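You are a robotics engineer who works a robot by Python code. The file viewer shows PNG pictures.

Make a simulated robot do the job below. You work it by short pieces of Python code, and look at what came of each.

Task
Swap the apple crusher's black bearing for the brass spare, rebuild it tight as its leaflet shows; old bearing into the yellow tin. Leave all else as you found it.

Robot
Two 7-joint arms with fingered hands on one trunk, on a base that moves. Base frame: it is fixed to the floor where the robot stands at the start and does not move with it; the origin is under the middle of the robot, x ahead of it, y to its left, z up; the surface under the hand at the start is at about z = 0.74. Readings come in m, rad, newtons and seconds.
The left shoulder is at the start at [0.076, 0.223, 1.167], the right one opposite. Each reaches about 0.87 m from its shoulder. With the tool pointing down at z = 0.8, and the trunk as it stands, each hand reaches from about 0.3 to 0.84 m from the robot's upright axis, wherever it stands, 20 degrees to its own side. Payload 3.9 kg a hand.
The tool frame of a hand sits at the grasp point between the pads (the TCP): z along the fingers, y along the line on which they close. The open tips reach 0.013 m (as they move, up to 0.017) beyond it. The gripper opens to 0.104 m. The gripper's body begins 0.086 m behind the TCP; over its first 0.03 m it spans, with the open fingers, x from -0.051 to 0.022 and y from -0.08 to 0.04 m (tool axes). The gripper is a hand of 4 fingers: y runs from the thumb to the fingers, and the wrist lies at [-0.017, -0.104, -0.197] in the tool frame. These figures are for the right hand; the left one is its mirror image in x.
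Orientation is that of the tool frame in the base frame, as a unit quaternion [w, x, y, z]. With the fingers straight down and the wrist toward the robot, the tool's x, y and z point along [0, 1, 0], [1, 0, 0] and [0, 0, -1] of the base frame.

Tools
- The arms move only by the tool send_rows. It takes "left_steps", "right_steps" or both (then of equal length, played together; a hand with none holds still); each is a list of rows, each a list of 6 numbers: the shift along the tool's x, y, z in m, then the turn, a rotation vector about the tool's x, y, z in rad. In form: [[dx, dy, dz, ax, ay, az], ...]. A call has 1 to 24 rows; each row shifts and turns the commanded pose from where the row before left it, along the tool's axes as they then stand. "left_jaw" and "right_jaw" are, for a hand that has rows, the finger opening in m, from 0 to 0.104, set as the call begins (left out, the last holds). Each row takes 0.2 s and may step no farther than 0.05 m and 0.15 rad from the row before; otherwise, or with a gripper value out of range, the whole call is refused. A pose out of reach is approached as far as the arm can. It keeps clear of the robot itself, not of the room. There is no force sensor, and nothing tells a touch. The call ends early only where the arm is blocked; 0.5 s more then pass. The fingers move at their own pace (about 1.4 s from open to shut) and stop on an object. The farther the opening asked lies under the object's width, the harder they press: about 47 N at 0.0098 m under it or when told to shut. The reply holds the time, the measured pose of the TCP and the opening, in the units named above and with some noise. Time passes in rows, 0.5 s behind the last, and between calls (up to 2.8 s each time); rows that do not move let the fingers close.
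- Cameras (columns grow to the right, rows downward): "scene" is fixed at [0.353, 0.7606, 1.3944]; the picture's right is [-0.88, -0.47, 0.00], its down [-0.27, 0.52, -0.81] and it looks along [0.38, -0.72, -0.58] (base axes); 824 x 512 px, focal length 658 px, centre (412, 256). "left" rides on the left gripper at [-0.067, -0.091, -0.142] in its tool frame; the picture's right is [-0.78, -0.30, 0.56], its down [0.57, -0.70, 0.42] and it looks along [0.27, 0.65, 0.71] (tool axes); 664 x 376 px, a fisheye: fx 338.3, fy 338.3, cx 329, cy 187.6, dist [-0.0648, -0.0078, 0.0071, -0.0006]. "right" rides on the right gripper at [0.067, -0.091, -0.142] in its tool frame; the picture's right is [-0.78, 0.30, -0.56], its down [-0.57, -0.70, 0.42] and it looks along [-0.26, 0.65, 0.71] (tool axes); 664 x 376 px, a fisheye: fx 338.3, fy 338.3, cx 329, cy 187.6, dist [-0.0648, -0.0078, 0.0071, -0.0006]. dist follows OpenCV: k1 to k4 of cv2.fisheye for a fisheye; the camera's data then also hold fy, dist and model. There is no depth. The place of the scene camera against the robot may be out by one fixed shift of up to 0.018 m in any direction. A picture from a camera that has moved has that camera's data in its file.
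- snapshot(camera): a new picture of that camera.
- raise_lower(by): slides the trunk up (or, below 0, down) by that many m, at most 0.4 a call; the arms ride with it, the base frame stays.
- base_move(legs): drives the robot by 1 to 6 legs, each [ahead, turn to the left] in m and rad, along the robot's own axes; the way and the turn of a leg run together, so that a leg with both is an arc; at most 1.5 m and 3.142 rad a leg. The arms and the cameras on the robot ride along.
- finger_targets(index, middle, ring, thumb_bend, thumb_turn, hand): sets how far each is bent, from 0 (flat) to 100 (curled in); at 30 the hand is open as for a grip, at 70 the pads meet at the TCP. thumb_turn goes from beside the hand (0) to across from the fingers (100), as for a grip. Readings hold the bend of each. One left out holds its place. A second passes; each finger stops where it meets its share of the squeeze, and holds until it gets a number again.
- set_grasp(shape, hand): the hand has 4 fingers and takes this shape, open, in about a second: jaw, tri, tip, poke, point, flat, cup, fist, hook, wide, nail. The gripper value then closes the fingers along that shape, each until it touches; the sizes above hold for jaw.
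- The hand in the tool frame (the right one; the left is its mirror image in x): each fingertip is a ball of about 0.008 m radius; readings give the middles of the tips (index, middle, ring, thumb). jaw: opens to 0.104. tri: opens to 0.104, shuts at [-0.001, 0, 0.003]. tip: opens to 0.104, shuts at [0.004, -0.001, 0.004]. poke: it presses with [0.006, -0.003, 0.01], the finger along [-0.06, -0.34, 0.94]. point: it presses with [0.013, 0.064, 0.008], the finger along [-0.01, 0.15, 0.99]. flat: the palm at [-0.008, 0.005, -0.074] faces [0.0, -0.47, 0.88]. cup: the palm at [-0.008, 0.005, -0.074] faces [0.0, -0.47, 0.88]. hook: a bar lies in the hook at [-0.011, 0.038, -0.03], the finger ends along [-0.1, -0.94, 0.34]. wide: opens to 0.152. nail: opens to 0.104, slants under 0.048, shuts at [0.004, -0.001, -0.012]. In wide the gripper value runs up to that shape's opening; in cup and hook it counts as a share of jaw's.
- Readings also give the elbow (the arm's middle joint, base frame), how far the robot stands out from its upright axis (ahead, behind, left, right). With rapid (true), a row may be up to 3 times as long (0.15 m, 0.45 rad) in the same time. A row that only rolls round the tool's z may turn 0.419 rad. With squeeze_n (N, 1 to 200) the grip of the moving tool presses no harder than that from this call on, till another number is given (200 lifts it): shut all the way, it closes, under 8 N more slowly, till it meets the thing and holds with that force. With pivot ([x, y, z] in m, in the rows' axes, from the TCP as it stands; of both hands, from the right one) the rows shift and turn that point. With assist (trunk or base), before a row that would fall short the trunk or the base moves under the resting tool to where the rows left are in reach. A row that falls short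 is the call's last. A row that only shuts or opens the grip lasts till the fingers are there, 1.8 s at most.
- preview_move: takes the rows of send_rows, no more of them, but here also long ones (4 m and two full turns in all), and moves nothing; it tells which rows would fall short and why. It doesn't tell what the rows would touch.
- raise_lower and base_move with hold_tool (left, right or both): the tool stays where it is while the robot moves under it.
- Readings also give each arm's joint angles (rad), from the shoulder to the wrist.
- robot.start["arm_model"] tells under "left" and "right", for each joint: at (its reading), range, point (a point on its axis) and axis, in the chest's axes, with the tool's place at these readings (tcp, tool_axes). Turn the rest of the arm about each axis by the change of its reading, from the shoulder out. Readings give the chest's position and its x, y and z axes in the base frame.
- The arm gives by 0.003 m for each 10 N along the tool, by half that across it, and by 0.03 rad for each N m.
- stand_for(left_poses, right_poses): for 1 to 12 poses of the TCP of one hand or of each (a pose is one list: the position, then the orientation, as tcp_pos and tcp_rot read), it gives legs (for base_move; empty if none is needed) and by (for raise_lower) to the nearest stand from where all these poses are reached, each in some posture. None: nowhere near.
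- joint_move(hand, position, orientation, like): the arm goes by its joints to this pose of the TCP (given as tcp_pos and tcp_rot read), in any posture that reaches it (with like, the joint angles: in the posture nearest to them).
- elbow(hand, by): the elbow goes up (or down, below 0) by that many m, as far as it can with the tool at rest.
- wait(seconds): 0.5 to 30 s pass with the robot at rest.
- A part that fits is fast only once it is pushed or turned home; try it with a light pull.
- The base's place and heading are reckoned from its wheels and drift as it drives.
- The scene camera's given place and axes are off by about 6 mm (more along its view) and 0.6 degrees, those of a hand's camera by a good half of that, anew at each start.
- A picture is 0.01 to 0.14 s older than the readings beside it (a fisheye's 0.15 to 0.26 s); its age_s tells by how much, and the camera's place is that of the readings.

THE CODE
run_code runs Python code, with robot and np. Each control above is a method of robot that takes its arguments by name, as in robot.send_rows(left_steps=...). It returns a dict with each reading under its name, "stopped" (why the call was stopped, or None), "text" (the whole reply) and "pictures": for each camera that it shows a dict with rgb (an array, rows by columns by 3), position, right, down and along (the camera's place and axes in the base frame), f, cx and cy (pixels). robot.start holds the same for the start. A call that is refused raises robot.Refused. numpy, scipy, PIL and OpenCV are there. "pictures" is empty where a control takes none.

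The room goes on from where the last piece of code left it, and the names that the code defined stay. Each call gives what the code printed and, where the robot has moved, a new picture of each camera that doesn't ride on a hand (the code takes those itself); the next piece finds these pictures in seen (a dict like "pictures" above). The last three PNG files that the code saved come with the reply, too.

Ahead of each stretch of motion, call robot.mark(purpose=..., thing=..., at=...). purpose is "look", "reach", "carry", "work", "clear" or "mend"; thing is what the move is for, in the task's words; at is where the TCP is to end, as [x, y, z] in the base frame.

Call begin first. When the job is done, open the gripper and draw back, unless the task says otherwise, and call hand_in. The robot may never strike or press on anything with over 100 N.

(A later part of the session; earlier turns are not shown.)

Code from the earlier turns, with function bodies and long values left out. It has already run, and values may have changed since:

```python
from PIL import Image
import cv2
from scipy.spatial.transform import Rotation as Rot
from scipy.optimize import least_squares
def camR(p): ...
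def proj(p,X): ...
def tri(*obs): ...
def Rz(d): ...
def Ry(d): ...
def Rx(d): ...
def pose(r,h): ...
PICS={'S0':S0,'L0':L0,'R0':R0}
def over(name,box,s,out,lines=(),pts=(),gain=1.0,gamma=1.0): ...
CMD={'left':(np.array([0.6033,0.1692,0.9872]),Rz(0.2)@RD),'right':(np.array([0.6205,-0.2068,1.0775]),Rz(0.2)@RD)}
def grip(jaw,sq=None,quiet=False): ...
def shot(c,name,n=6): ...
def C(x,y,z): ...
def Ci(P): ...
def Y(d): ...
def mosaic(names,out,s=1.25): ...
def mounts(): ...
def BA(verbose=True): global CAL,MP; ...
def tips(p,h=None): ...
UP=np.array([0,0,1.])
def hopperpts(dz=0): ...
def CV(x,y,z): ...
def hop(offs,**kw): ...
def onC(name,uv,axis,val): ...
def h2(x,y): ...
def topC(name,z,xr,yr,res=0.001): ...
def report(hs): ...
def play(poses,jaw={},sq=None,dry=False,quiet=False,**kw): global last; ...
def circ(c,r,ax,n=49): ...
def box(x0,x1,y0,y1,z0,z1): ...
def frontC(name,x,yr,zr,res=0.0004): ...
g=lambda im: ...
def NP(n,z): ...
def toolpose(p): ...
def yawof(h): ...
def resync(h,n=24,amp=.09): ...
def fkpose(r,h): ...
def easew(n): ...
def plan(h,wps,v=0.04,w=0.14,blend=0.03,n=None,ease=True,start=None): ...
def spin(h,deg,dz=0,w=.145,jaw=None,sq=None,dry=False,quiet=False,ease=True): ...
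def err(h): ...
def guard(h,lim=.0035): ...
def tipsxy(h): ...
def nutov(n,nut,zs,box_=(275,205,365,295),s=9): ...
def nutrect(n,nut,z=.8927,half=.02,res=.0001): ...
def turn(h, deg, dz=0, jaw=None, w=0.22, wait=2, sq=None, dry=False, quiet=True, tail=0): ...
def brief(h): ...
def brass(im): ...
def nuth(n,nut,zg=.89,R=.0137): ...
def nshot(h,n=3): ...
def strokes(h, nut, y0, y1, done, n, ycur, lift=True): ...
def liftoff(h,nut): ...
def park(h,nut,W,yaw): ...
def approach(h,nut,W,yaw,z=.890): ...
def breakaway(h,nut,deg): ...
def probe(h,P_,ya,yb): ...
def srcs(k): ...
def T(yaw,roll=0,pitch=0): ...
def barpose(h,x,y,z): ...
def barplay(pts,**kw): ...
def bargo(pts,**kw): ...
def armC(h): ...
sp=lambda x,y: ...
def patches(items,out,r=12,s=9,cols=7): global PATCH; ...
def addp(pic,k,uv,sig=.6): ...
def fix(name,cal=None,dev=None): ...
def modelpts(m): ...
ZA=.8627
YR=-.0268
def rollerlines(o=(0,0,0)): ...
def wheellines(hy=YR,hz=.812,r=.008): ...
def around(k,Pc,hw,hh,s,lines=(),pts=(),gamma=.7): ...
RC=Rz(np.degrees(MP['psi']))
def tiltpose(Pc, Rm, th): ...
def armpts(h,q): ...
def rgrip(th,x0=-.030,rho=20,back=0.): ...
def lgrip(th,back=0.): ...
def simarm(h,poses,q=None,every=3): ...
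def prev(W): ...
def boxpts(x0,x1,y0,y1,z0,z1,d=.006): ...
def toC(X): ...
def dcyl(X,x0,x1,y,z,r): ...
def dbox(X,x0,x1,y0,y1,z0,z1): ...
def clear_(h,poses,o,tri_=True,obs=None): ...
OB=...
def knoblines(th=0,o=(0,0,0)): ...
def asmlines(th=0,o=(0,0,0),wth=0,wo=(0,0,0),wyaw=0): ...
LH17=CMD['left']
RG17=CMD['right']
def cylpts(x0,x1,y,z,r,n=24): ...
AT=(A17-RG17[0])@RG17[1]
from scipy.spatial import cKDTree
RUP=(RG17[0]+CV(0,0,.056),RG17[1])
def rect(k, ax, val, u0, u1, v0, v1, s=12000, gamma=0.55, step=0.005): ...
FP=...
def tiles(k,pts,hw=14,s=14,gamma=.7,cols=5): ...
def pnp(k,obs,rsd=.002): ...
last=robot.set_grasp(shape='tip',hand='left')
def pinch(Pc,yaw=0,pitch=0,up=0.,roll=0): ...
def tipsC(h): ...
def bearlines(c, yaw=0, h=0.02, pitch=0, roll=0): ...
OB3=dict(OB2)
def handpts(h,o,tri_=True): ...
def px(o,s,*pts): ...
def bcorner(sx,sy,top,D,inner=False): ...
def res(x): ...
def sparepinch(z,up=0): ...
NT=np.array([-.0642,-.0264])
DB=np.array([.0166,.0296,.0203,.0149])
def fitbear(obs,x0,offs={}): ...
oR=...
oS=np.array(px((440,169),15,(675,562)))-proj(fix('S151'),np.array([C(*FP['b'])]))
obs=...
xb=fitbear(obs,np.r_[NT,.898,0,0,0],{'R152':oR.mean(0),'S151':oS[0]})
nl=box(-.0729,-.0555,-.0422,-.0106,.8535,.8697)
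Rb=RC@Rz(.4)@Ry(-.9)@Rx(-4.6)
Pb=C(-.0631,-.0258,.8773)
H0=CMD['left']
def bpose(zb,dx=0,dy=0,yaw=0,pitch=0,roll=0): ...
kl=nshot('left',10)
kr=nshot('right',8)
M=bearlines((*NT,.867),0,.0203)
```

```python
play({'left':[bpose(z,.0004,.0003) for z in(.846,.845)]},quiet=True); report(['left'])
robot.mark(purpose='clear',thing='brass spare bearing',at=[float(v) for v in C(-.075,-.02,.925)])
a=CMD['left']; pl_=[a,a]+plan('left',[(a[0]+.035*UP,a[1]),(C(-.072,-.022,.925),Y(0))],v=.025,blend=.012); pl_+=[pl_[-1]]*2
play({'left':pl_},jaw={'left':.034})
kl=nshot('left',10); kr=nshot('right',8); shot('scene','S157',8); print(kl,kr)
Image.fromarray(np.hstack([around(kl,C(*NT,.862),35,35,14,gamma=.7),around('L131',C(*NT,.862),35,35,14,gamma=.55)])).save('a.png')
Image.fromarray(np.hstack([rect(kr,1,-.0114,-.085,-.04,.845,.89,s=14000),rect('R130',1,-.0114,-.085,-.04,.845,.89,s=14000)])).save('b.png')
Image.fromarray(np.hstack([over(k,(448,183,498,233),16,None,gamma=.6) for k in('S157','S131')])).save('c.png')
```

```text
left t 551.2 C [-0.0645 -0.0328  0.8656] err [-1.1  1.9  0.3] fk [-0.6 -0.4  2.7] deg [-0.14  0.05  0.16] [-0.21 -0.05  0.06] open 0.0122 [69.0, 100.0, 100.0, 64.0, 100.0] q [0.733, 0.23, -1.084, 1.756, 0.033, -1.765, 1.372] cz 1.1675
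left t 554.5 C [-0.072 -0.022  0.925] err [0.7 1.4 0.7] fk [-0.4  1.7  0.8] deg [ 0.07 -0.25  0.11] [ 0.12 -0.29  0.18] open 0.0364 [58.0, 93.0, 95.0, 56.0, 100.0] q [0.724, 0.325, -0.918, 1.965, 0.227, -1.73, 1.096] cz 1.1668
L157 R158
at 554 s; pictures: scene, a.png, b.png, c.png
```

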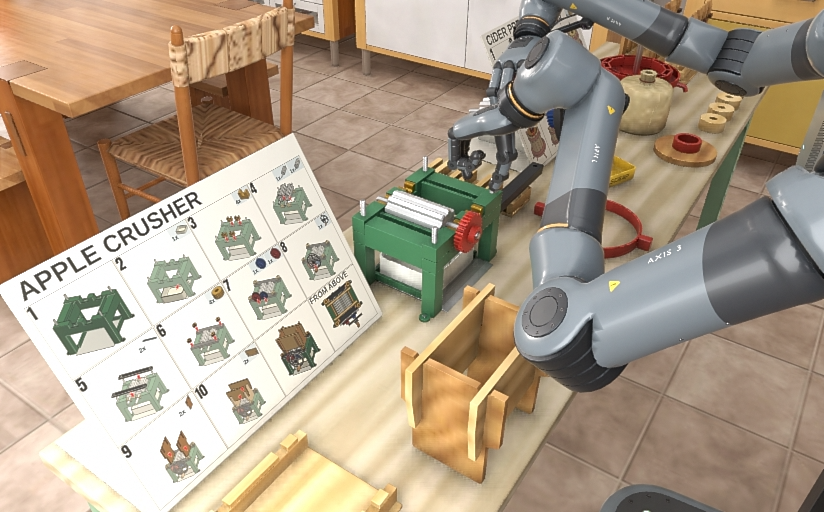

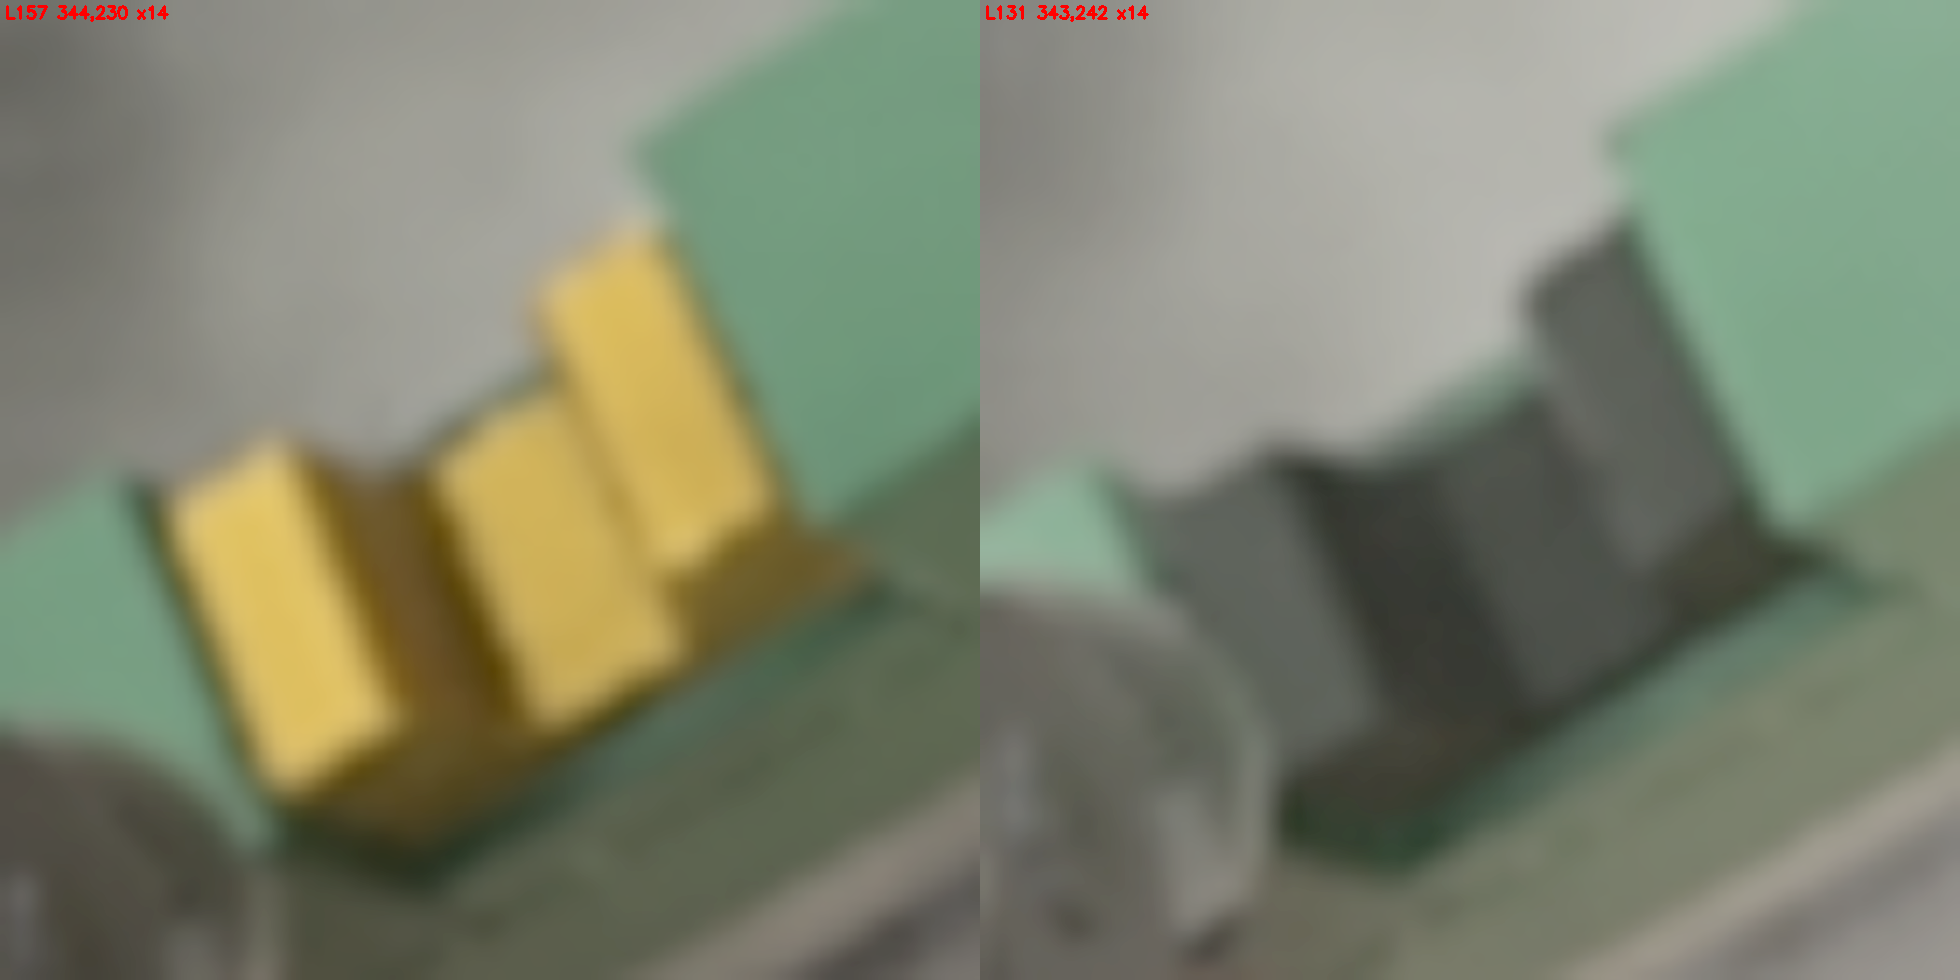

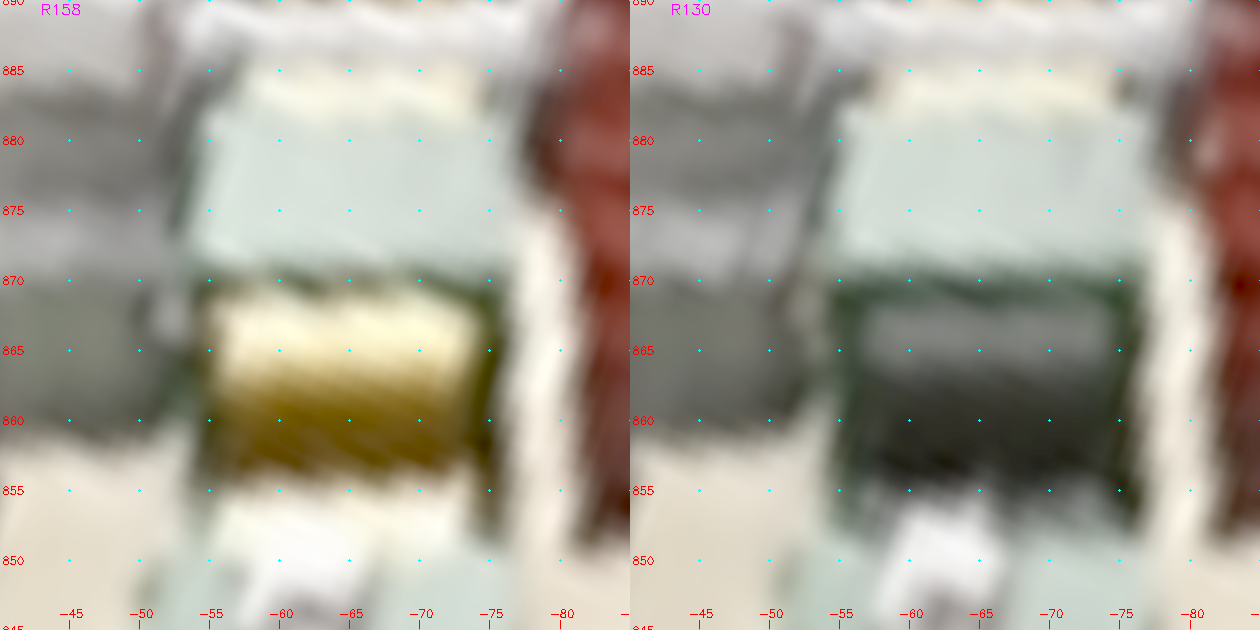

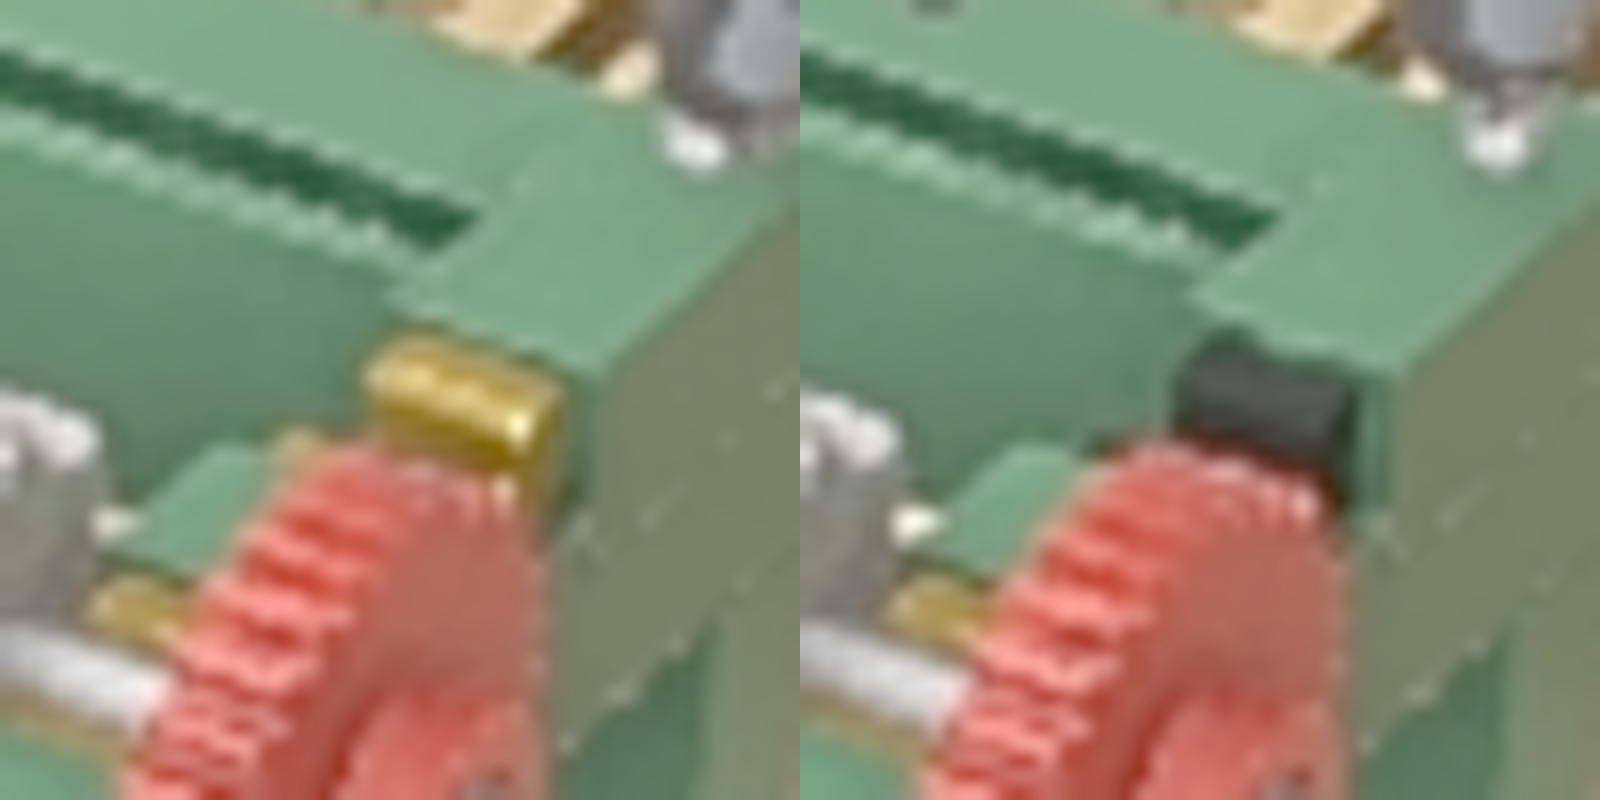

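```python
robot.mark(purpose='carry',thing='right roller',at=[float(v) for v in RG17[0]])
last=robot.set_grasp(shape='tri',hand='left'); resync('left')
HL=handpts('left',.038)
DXB=CV(.001,0,0)
LW=(C(-.186,.04,.935),T(-72,5,-22))
pl_=plan('left',[(C(-.12,.035,.945),T(-32,0,-4)),LW])
pr_=[CMD['right']]*5+plan('right',[(RUP[0]+DXB,RUP[1]),(RG17[0]+DXB+.02*UP,RG17[1])],v=.028,blend=.018)
pr_+=[pr_[-1]]*2; pl_+=[pl_[-1]]*(len(pr_)-len(pl_)); print(len(pl_),len(pr_))
m=[]
for i,(a,b) in enumerate(zip(pl_,pr_)):
    XA=b[0]+AT@b[1].T; t=cKDTree(a[0]+HL@a[1].T); m.append((t.query(XA)[0].min(),OB['studs'](toC(XA)),OB['frame'](toC(XA)),OB['red'](toC(XA))))
print(np.round(m,3).T)
clear_('left',pl_,.06,obs=OB3); r=prev({'left':pl_,'right':pr_}); q=simarm('left',pl_[:12],every=3)
```

```text
resync left 24 [ 1.6  0.2 -0.6] [-0.01 -0.07  0.06] res 0.00019
17 17
[[ 0.091  0.119  0.149  0.154  0.151  0.134  0.105  0.079  0.063  0.046  0.04   0.029  0.026  0.031  0.033  0.033  0.033]
 [ 0.115  0.115  0.115  0.115  0.115  0.104  0.078  0.054  0.034  0.019  0.017  0.026  0.032  0.03   0.03   0.03   0.03 ]
 [ 0.107  0.107  0.107  0.107  0.107  0.095  0.072  0.052  0.037  0.032  0.032  0.032  0.018  0.001 -0.004 -0.004 -0.004]
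 [ 0.187  0.187  0.187  0.187  0.187  0.174  0.15   0.126  0.103  0.082  0.062  0.045  0.023  0.01   0.006  0.006  0.006]]
left {'red': (0.0275, 1), 'frame': (0.0463, 0), 'studs': (0.0509, 0), 'hopper': (0.0911, 11), 'table': (0.1749, 0), 'lroll': (0.0327, 0), 'tray': (0.1254, 0), 'nuts': (0.1655, 11), 'leaflet': (9.0, 0), 'cradle': (0.3323, 11)}
17 ['every row is in reach']
left 0 [-0.076 -0.015  0.927] e 0.0000 [ 0.71  0.36 -0.91  2.01  0.25 -1.69  1.04] elb [-0.341  0.279  0.971] wr [-0.181  0.008  1.122]
left 3 [-0.111  0.022  0.94 ] e 0.0000 [ 0.59  0.59 -0.81  2.26  0.45 -1.51  0.69] elb [-0.377  0.345  0.975] wr [-0.209  0.081  1.132]
left 6 [-0.144  0.037  0.941] e 0.0000 [ 0.52  0.76 -0.79  2.41  0.58 -1.35  0.36] elb [-0.405  0.388  0.989] wr [-0.238  0.113  1.129]
left 9 [-0.177  0.039  0.936] e 0.0001 [ 0.11  0.19 -0.59  2.46  0.35 -1.65 -0.52] elb [-0.495  0.245  0.884] wr [-0.267  0.126  1.121]
left 11 [-0.186  0.04   0.935] e 0.0001 [ 0.   -0.03 -0.57  2.46  0.23 -1.74 -0.82] elb [-0.521  0.181  0.879] wr [-0.275  0.129  1.12 ]
at 557 s; pictures: scene
```

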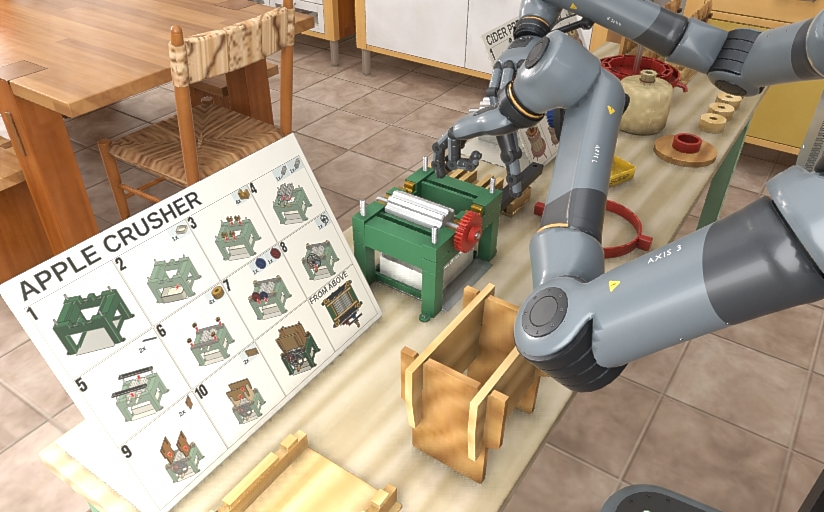

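```python
play({'left':pl_,'right':pr_},jaw={'left':.038}); print(last['right_fingertips'])
kr=nshot('right',6); kl=nshot('left',6); shot('scene','S159',10); print(kr,kl)
Image.fromarray(np.hstack([over(k,(385,140,445,210),14,None,gamma=.9) for k in('S159','S127')])).save('a.png')
al=asmlines(16.5,o=(-.0004,-.0018,.02))
Image.fromarray(np.hstack([over(kr,(90,60,400,340),3,None,al,gamma=.8),over('R126',(90,60,400,340),3,None,asmlines(16.5,o=(-.0014,-.0018,0)),gamma=.8)])).save('b.png')
```

```text
left t 562.8 C [-0.186  0.04   0.935] err [-0.1 -0.1 -2.1] fk [-0.9  0.7 -0.1] deg [0.13 0.28 0.02] [0.23 0.17 0.19] open 0.0376 [55.0, 55.0, 95.0, 56.0, 100.0] q [0.127, 0.312, -0.606, 2.508, 0.429, -1.606, -0.531] cz 1.1673
right t 562.8 C [-0.0238 -0.0286  0.9133] err [-0.1 -1.6 -1.6] fk [-1.2 -1.  -1.1] deg [-0.19 -0.1   0.09] [-0.18 -0.09  0.09] open 0.0336 [54.0, 55.0, 54.0, 60.0, 100.0] q [0.717, 0.611, -0.431, 1.48, 1.766, -1.4, -0.728] cz 1.1673
[[0.0088, 0.0285, 0.0047], [-0.011, 0.0282, 0.0038], [-0.0323, 0.029, -0.0002], [0.0001, -0.0282, 0.0026]]
R159 L160
at 563 s; pictures: scene, a.png, b.png
```

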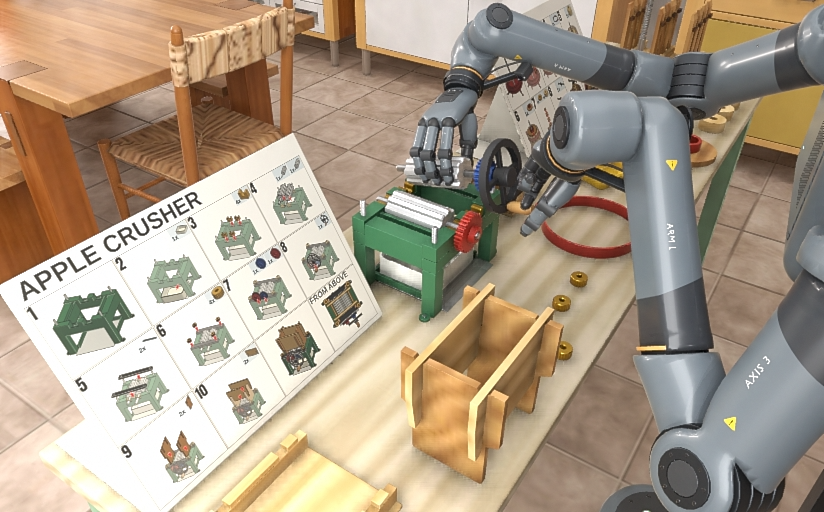

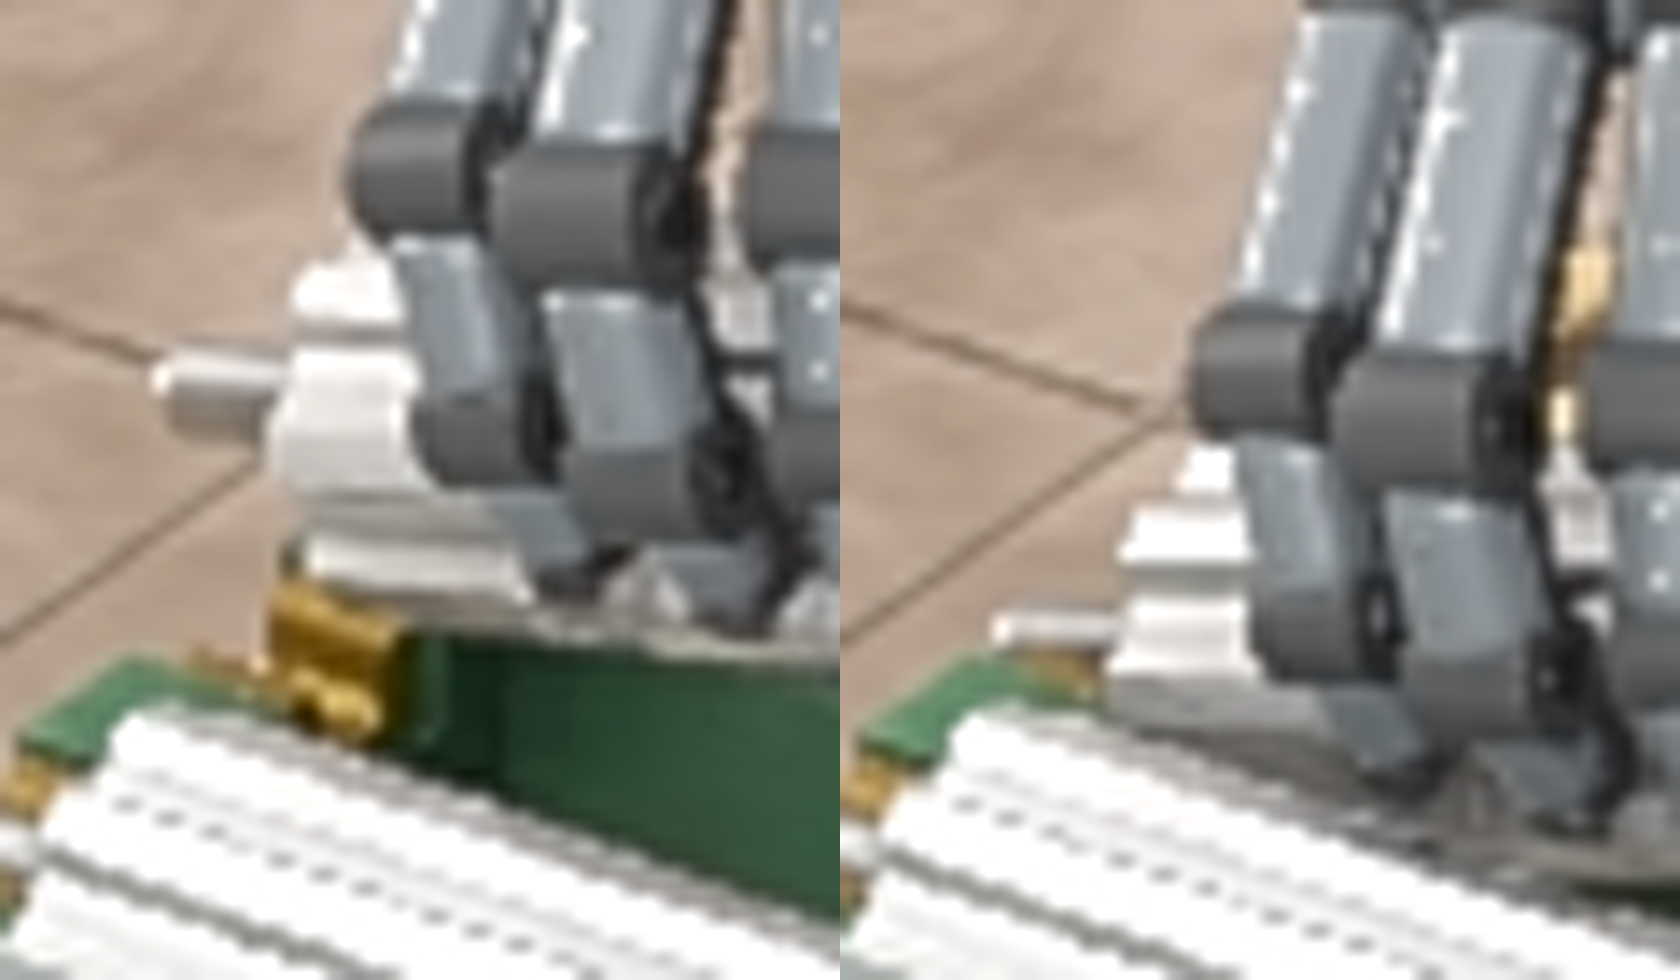

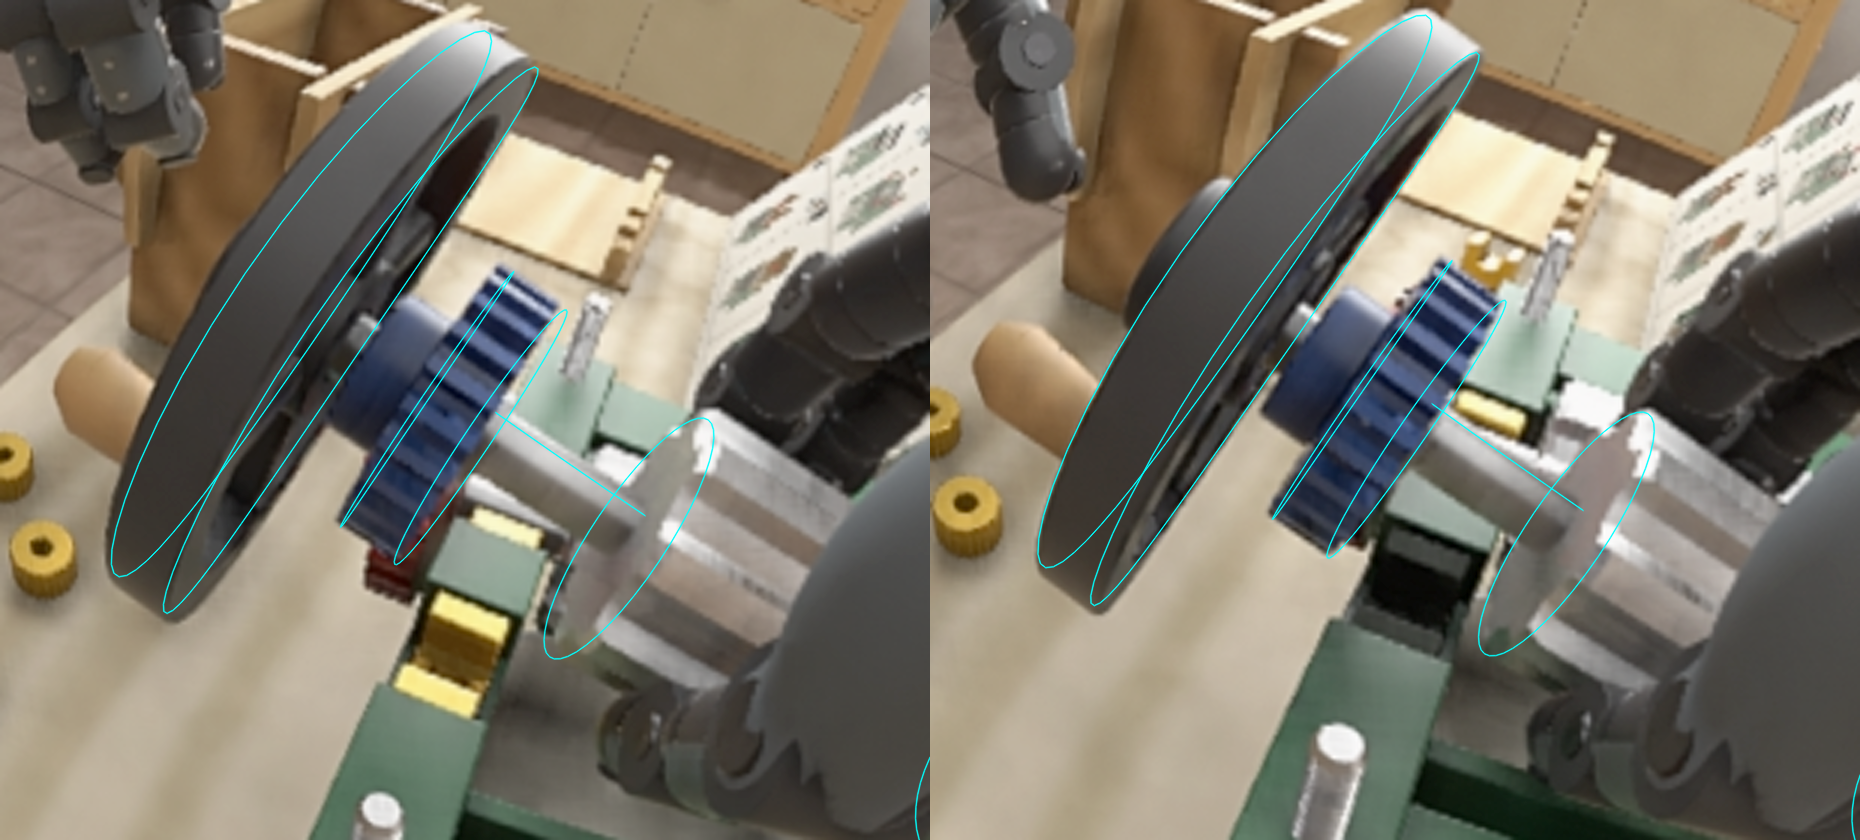

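```python
stub=lambda th,o:tiltpose((.081,YR,ZA),np.eye(3),th)[0]+CV(*o)
ims=[over(k,(410,285,490,365),8,None,(),[stub(16.5,o)],gamma=1) for k,o in(('R159',(-.0004,-.0018,.02)),('R128',(-.0014,-.0018,.056)),('R126',(-.0014,-.0018,0)))]
Image.fromarray(np.hstack(ims)).save('a.png')
over('L160',(0,0,664,376),2,'b.png',gamma=.8)
```

```text
at 563 s; pictures: a.png, b.png
```

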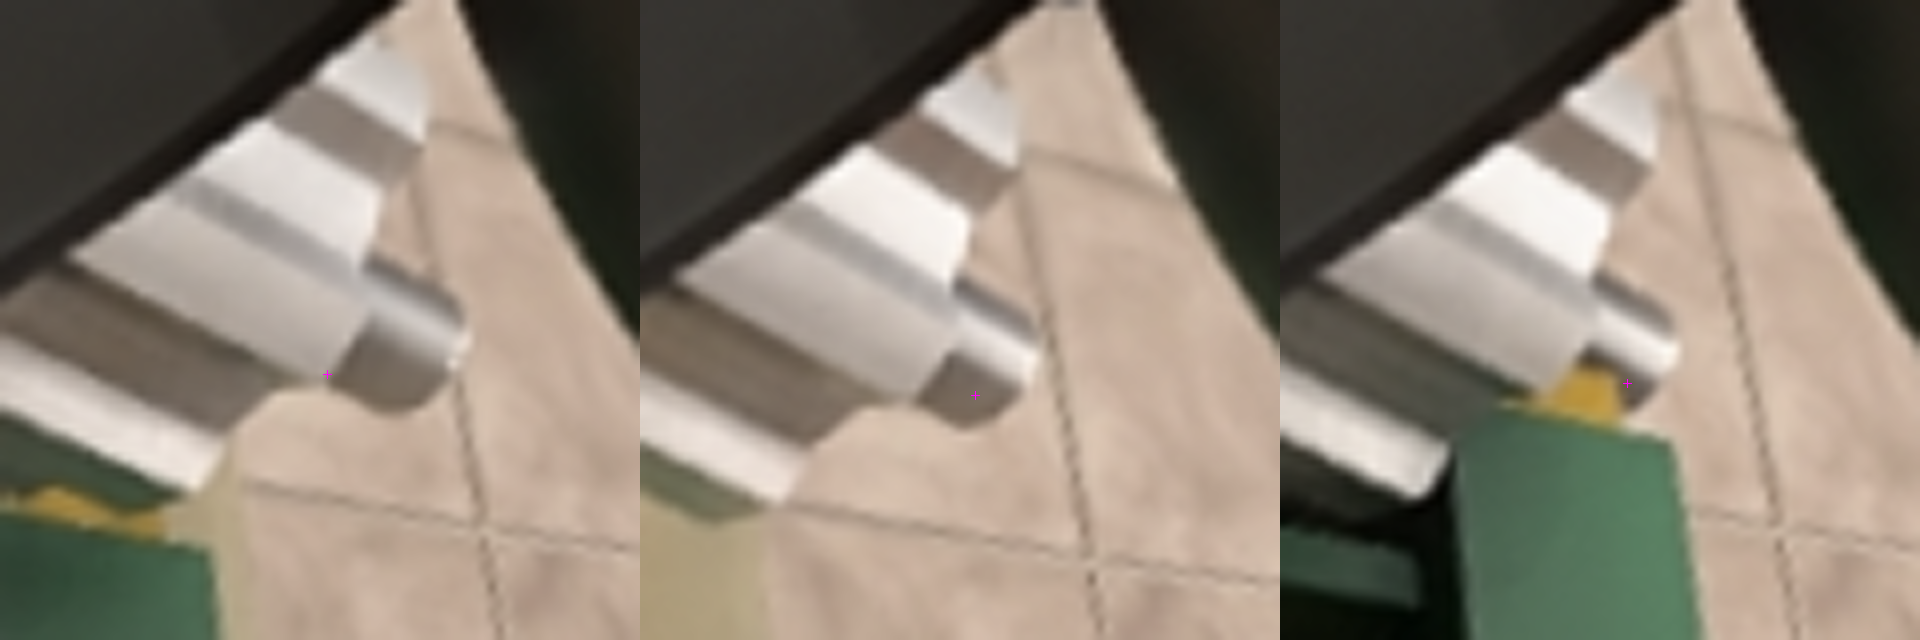

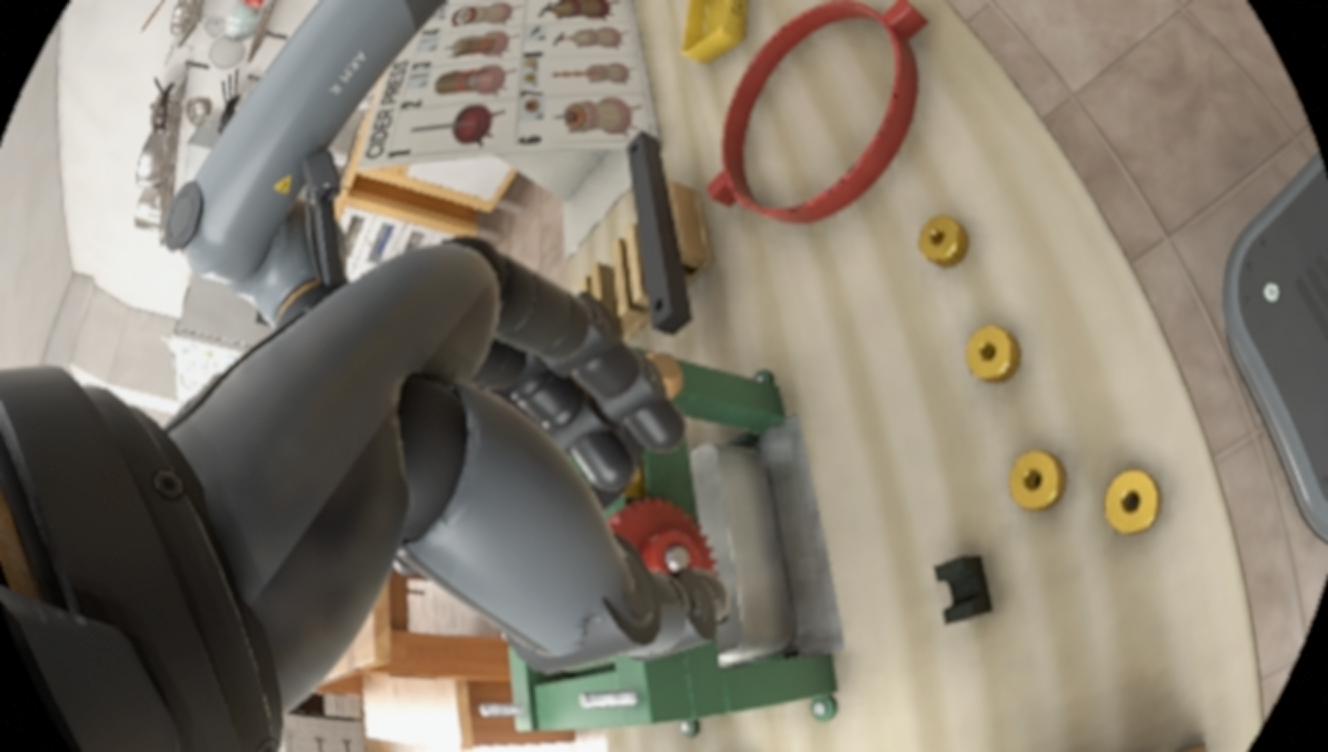

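```python
A,e1=tri((fix('R126'),px((410,285),8,(398,348))[0]),(fix('S127'),px((385,140),14,(152,632))[0]))
B_,e2=tri((fix('R159'),px((410,285),8,(468,340))[0]),(fix('S159'),px((385,140),14,(152,382))[0]))
print(Ci(A).round(4),Ci(B_).round(4),(Ci(B_)-Ci(A)).round(4),e1,e2)
# rigid fit of the roller in the hand: rear tip, roller's front face, gear  (hand camera only)
def camT(k):  # camera in the tool frame
    c=fix(k); P_,R_=PICS[k]['tp']; d=dict(c); M=camR(c)@R_; d.update(position=R_.T@(c['position']-P_),right=M[0],down=M[1],along=M[2]); return d
cT=camT('R126'); P126,R126_=PICS['R126']['tp']
def inT(p): return R126_.T@(tiltpose(p,np.eye(3),16.5)[0]+CV(-.0014,-.0018,0)-P126)
# track patches between R126 and R159
def track(k0,k1,uv,hw=9,sr=12):
    a=cv2.resize(PICS[k0]['rgb'],None,fx=4,fy=4,interpolation=cv2.INTER_CUBIC); b=cv2.resize(PICS[k1]['rgb'],None,fx=4,fy=4,interpolation=cv2.INTER_CUBIC)
    u,v=int(uv[0]*4),int(uv[1]*4); t=a[v-4*hw:v+4*hw,u-4*hw:u+4*hw]; w=b[v-4*(hw+sr):v+4*(hw+sr),u-4*(hw+sr):u+4*(hw+sr)]
    m=cv2.matchTemplate(w,t,cv2.TM_CCOEFF_NORMED); _,mx,_,loc=cv2.minMaxLoc(m); return (np.array(loc)/4-sr),round(mx,2)
for n,uv in(('ridge end',(315,238)),('ridge end2',(328,210)),('gear',(236,195)),('gear top',(262,160)),('rear',(448,318))): print(n,track('R126','R159',uv))
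```

```text
[ 0.0833 -0.0271  0.8643] [ 0.087  -0.0329  0.8934] [ 0.0037 -0.0058  0.029 ] [[-0.9, 0.3], [-0.2, -0.3]] [[-0.5, 0.1], [-0.1, -0.2]]
ridge end (array([-2.75, -1.5 ]), 0.97)
ridge end2 (array([-2.5 , -1.25]), 0.93)
gear (array([-4.,  1.]), 0.85)
gear top (array([-4.  ,  1.75]), 0.96)
rear (array([ 6.5 , -2.25]), 0.95)
at 563 s; pictures: none, as the robot has not moved
```

```python
G0=tiltpose((-.0855,YR,ZA),np.eye(3),16.5)[0]+CV(-.0014,-.0018,0)
P1,R1_=PICS['R159']['tp']; zt=R1_[:,2]
g_t=inT((-.0855,YR,ZA)); uv0=proj(cT,g_t)
s=least_squares(lambda d:np.r_[proj(cT,g_t+d)-uv0-[-4,1.3],d[1]/.0004],np.zeros(3),x_scale=.001); print('gear creep in tool frame',(s.x*1000).round(1))
G=P1+R1_@(g_t+s.x); print(Ci(G0).round(4),Ci(G).round(4))
Gt=G0+CV(.001,0,.0015); At=A+CV(.001,0,0)
u=(B_-G)/np.linalg.norm(B_-G); v=(At-Gt)/np.linalg.norm(At-Gt); ax=np.cross(u,v); Q=Rot.from_rotvec(ax/np.linalg.norm(ax)*np.arcsin(np.linalg.norm(ax))).as_matrix()
print('turn deg',np.degrees(RC.T@Rot.from_matrix(Q).as_rotvec()).round(2),np.linalg.norm(B_-G),np.linalg.norm(A-G0))
mid0=(B_+G)/2; mid1=(At+Gt)/2
RBK=(mid1+Q@(CMD['right'][0]-mid0),Q@CMD['right'][1]); print(Ci(RBK[0]).round(4),Ci(RG17[0]).round(4))
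tp=[Ci(RBK[0]+RBK[1]@np.array([t[0],np.sign(t[1])*.039,t[2]])) for t in last['right_fingertips']]
print('V gap when open',[round(1000*(np.hypot(t[1]+YR,t[2]-ZA)-.033),1) for t in tp[:3]],'thumb',tp[3].round(4))
pr_=plan('right',[(RBK[0]+.009*UP,RBK[1])],v=.005,w=.025); pr_+=[pr_[-1]]*2
play({'right':pr_})
kr=nshot('right',6); shot('scene','S161',10); print(kr)
Image.fromarray(np.hstack([over(k,(385,150,445,210),14,None,gamma=.9) for k in('S161','S127')])).save('a.png')
Image.fromarray(np.hstack([over(k,(410,285,490,365),8,None,gamma=1) for k in(kr,'R126')])).save('b.png')
```

```text
gear creep in tool frame [ 1.1 -0.   3.1]
[-0.0786 -0.0286  0.9077] [-0.0788 -0.029   0.9285]
turn deg [0.46 3.54 1.77] 0.16949404581217037 0.16756983421172583
[-0.0244 -0.0264  0.8909] [-0.0248 -0.0286  0.8933]
V gap when open [np.float64(9.9), np.float64(3.9), np.float64(0.3)] thumb [-0.0284 -0.0622  0.8759]
right t 564.5 C [-0.0244 -0.0264  0.8999] err [ 0.6  1.2 -1.9] fk [-1.4  1.2 -0.7] deg [ 0.17 -0.29 -0.07] [ 0.18 -0.22  0.05] open 0.0336 [54.0, 55.0, 54.0, 60.0, 100.0] q [0.744, 0.569, -0.442, 1.377, 1.798, -1.443, -0.766] cz 1.1673
R161
at 564 s; pictures: scene, a.png, b.png
```

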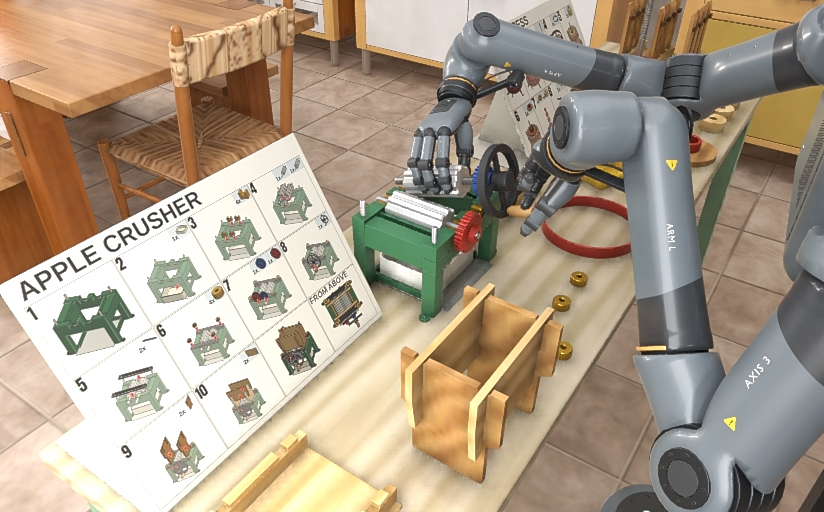

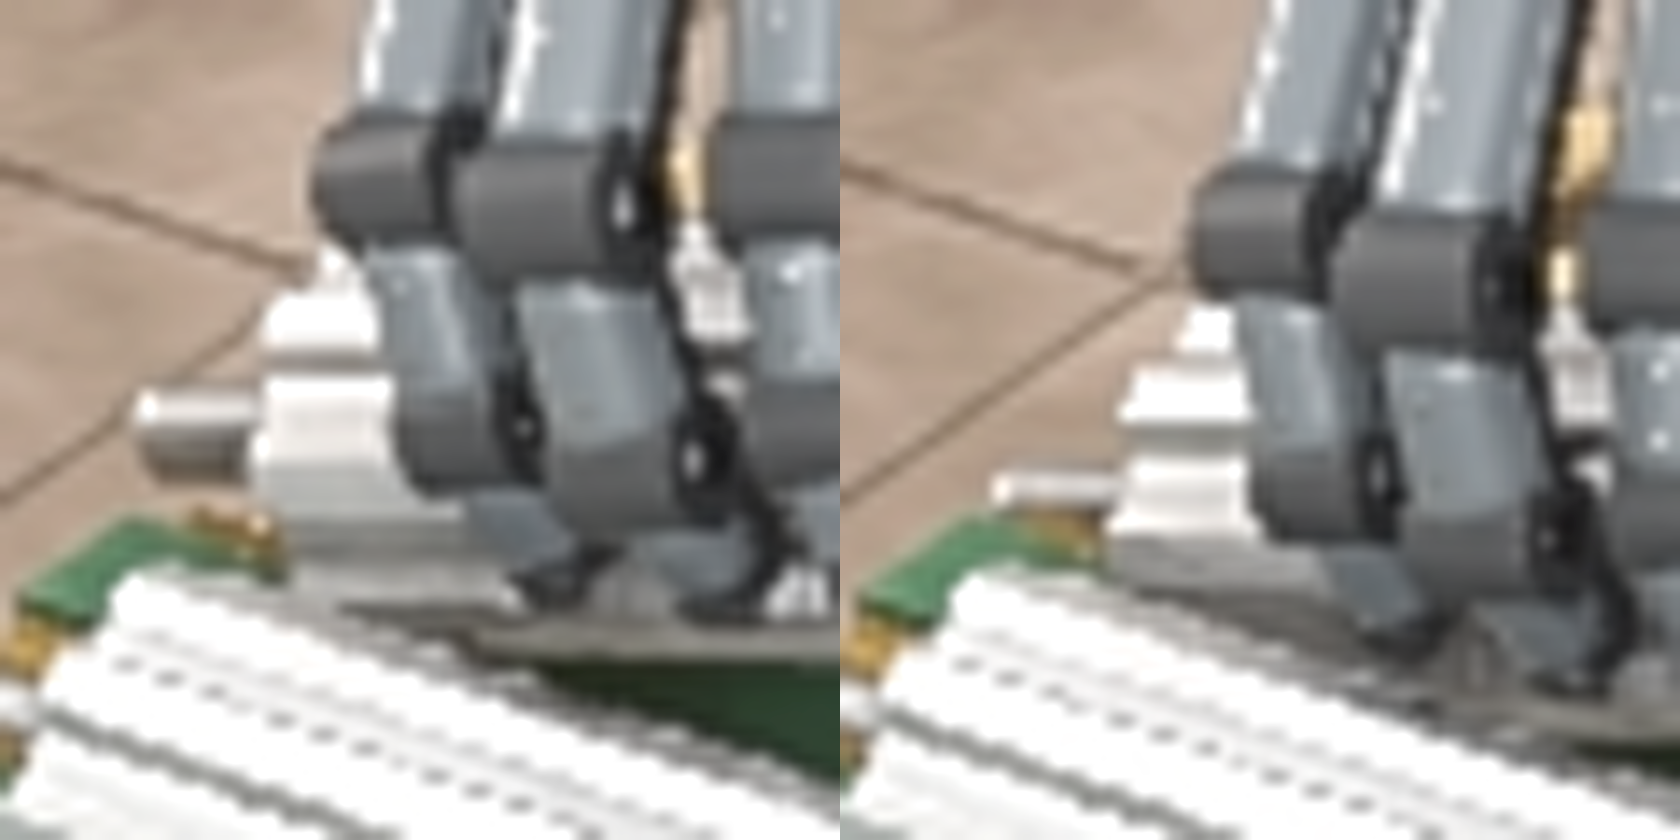

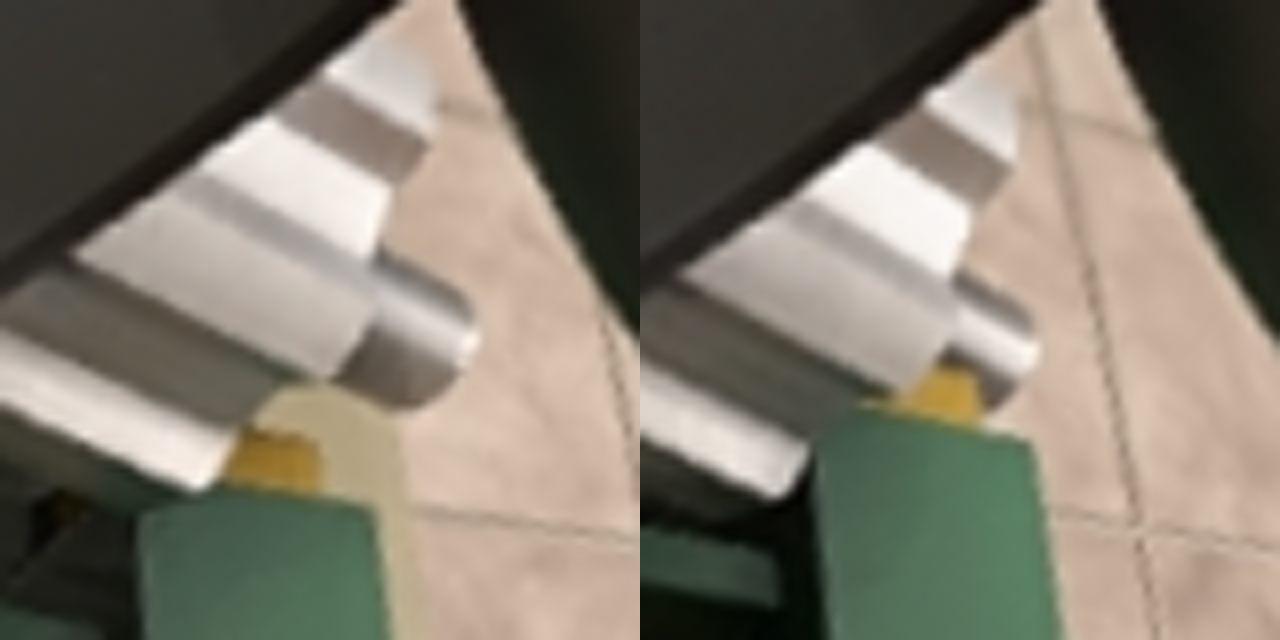

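```python
B2,e2=tri((fix('R161'),px((410,285),8,(480,338))[0]),(fix('S161'),px((385,150),14,(135,408))[0])); d=Ci(B2)-Ci(A); print(d.round(4),e2)
sh=np.array([.0005,0,0])-d; print('shift',sh.round(4))
assert np.abs(sh[:2]).max()<.004
RBK=(CMD['right'][0]+CV(sh[0],sh[1],sh[2]+.0005),CMD['right'][1]); print(Ci(RBK[0]).round(4))
robot.mark(purpose='reach',thing="hand wheel's handle (left hand), roller's rear end into its bearing (right hand)",at=[float(v) for v in LH17[0]])
pl_=plan('left',[(C(-.19,-.012,.918),T(-88,10,-39)),lgrip(17.2,.03)],v=.025); pl_+=[pl_[-1]]*2; n=len(pl_)
pr_=plan('right',[(RBK[0]+.006*UP,RBK[1]),RBK],n=n-2,blend=.002); pr_+=[pr_[-1]]*2
print(np.round([cKDTree(a[0]+HL@a[1].T).query(RG17[0]+AT@RG17[1].T+.005*UP)[0].min() for a in pl_],3))
r=prev({'left':pl_,'right':pr_}); assert 'every row' in r['text']
play({'left':pl_,'right':pr_})
kr=nshot('right',6); kl=nshot('left',8); shot('scene','S163',10); print(kr,kl)
Image.fromarray(np.vstack([np.hstack([over(k,(385,160,445,200),14,None,gamma=.9) for k in('S163','S127')]),np.hstack([over(k,(410,295,480,355),12,None,gamma=1) for k in(kr,'R126')])])).save('a.png')
Image.fromarray(np.hstack([around(k,lgrip(17)[0],60,60,8,knoblines(17.2)) for k in(kl,'L127')])).save('b.png')
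Image.fromarray(np.hstack([over(k,(90,60,400,340),3,None,asmlines(16.5,o=(-.0014,-.0018,0)),gamma=.8) for k in(kr,'R126')])).save('c.png')
```

```text
[0.0012 0.0013 0.011 ] [[-0.3, 0.1], [-0.1, -0.1]]
shift [-0.0007 -0.0013 -0.011 ]
[-0.0251 -0.0276  0.8894]
[0.036 0.028 0.022 0.02  0.012 0.011 0.009 0.009 0.009]
9 ['every row is in reach']
left t 566.8 C [-0.1709 -0.0332  0.9032] err [-1.4  2.7  0.3] fk [-1.1  2.   1.3] deg [-0.03  0.2   0.05] [0.07 0.07 0.08] open 0.0376 [55.0, 55.0, 95.0, 56.0, 100.0] q [0.269, 0.41, -0.958, 2.375, 0.204, -1.363, -0.799] cz 1.1666
right t 566.8 C [-0.0251 -0.0276  0.8894] err [-1.7  1.1 -1.2] fk [-1.5  0.3 -0.5] deg [ 0.06 -0.28 -0.05] [ 0.05 -0.31  0.06] open 0.0336 [54.0, 55.0, 54.0, 60.0, 100.0] q [0.733, 0.565, -0.445, 1.368, 1.791, -1.44, -0.785] cz 1.1666
R162 L163
at 567 s; pictures: scene, a.png, b.png, c.png
```

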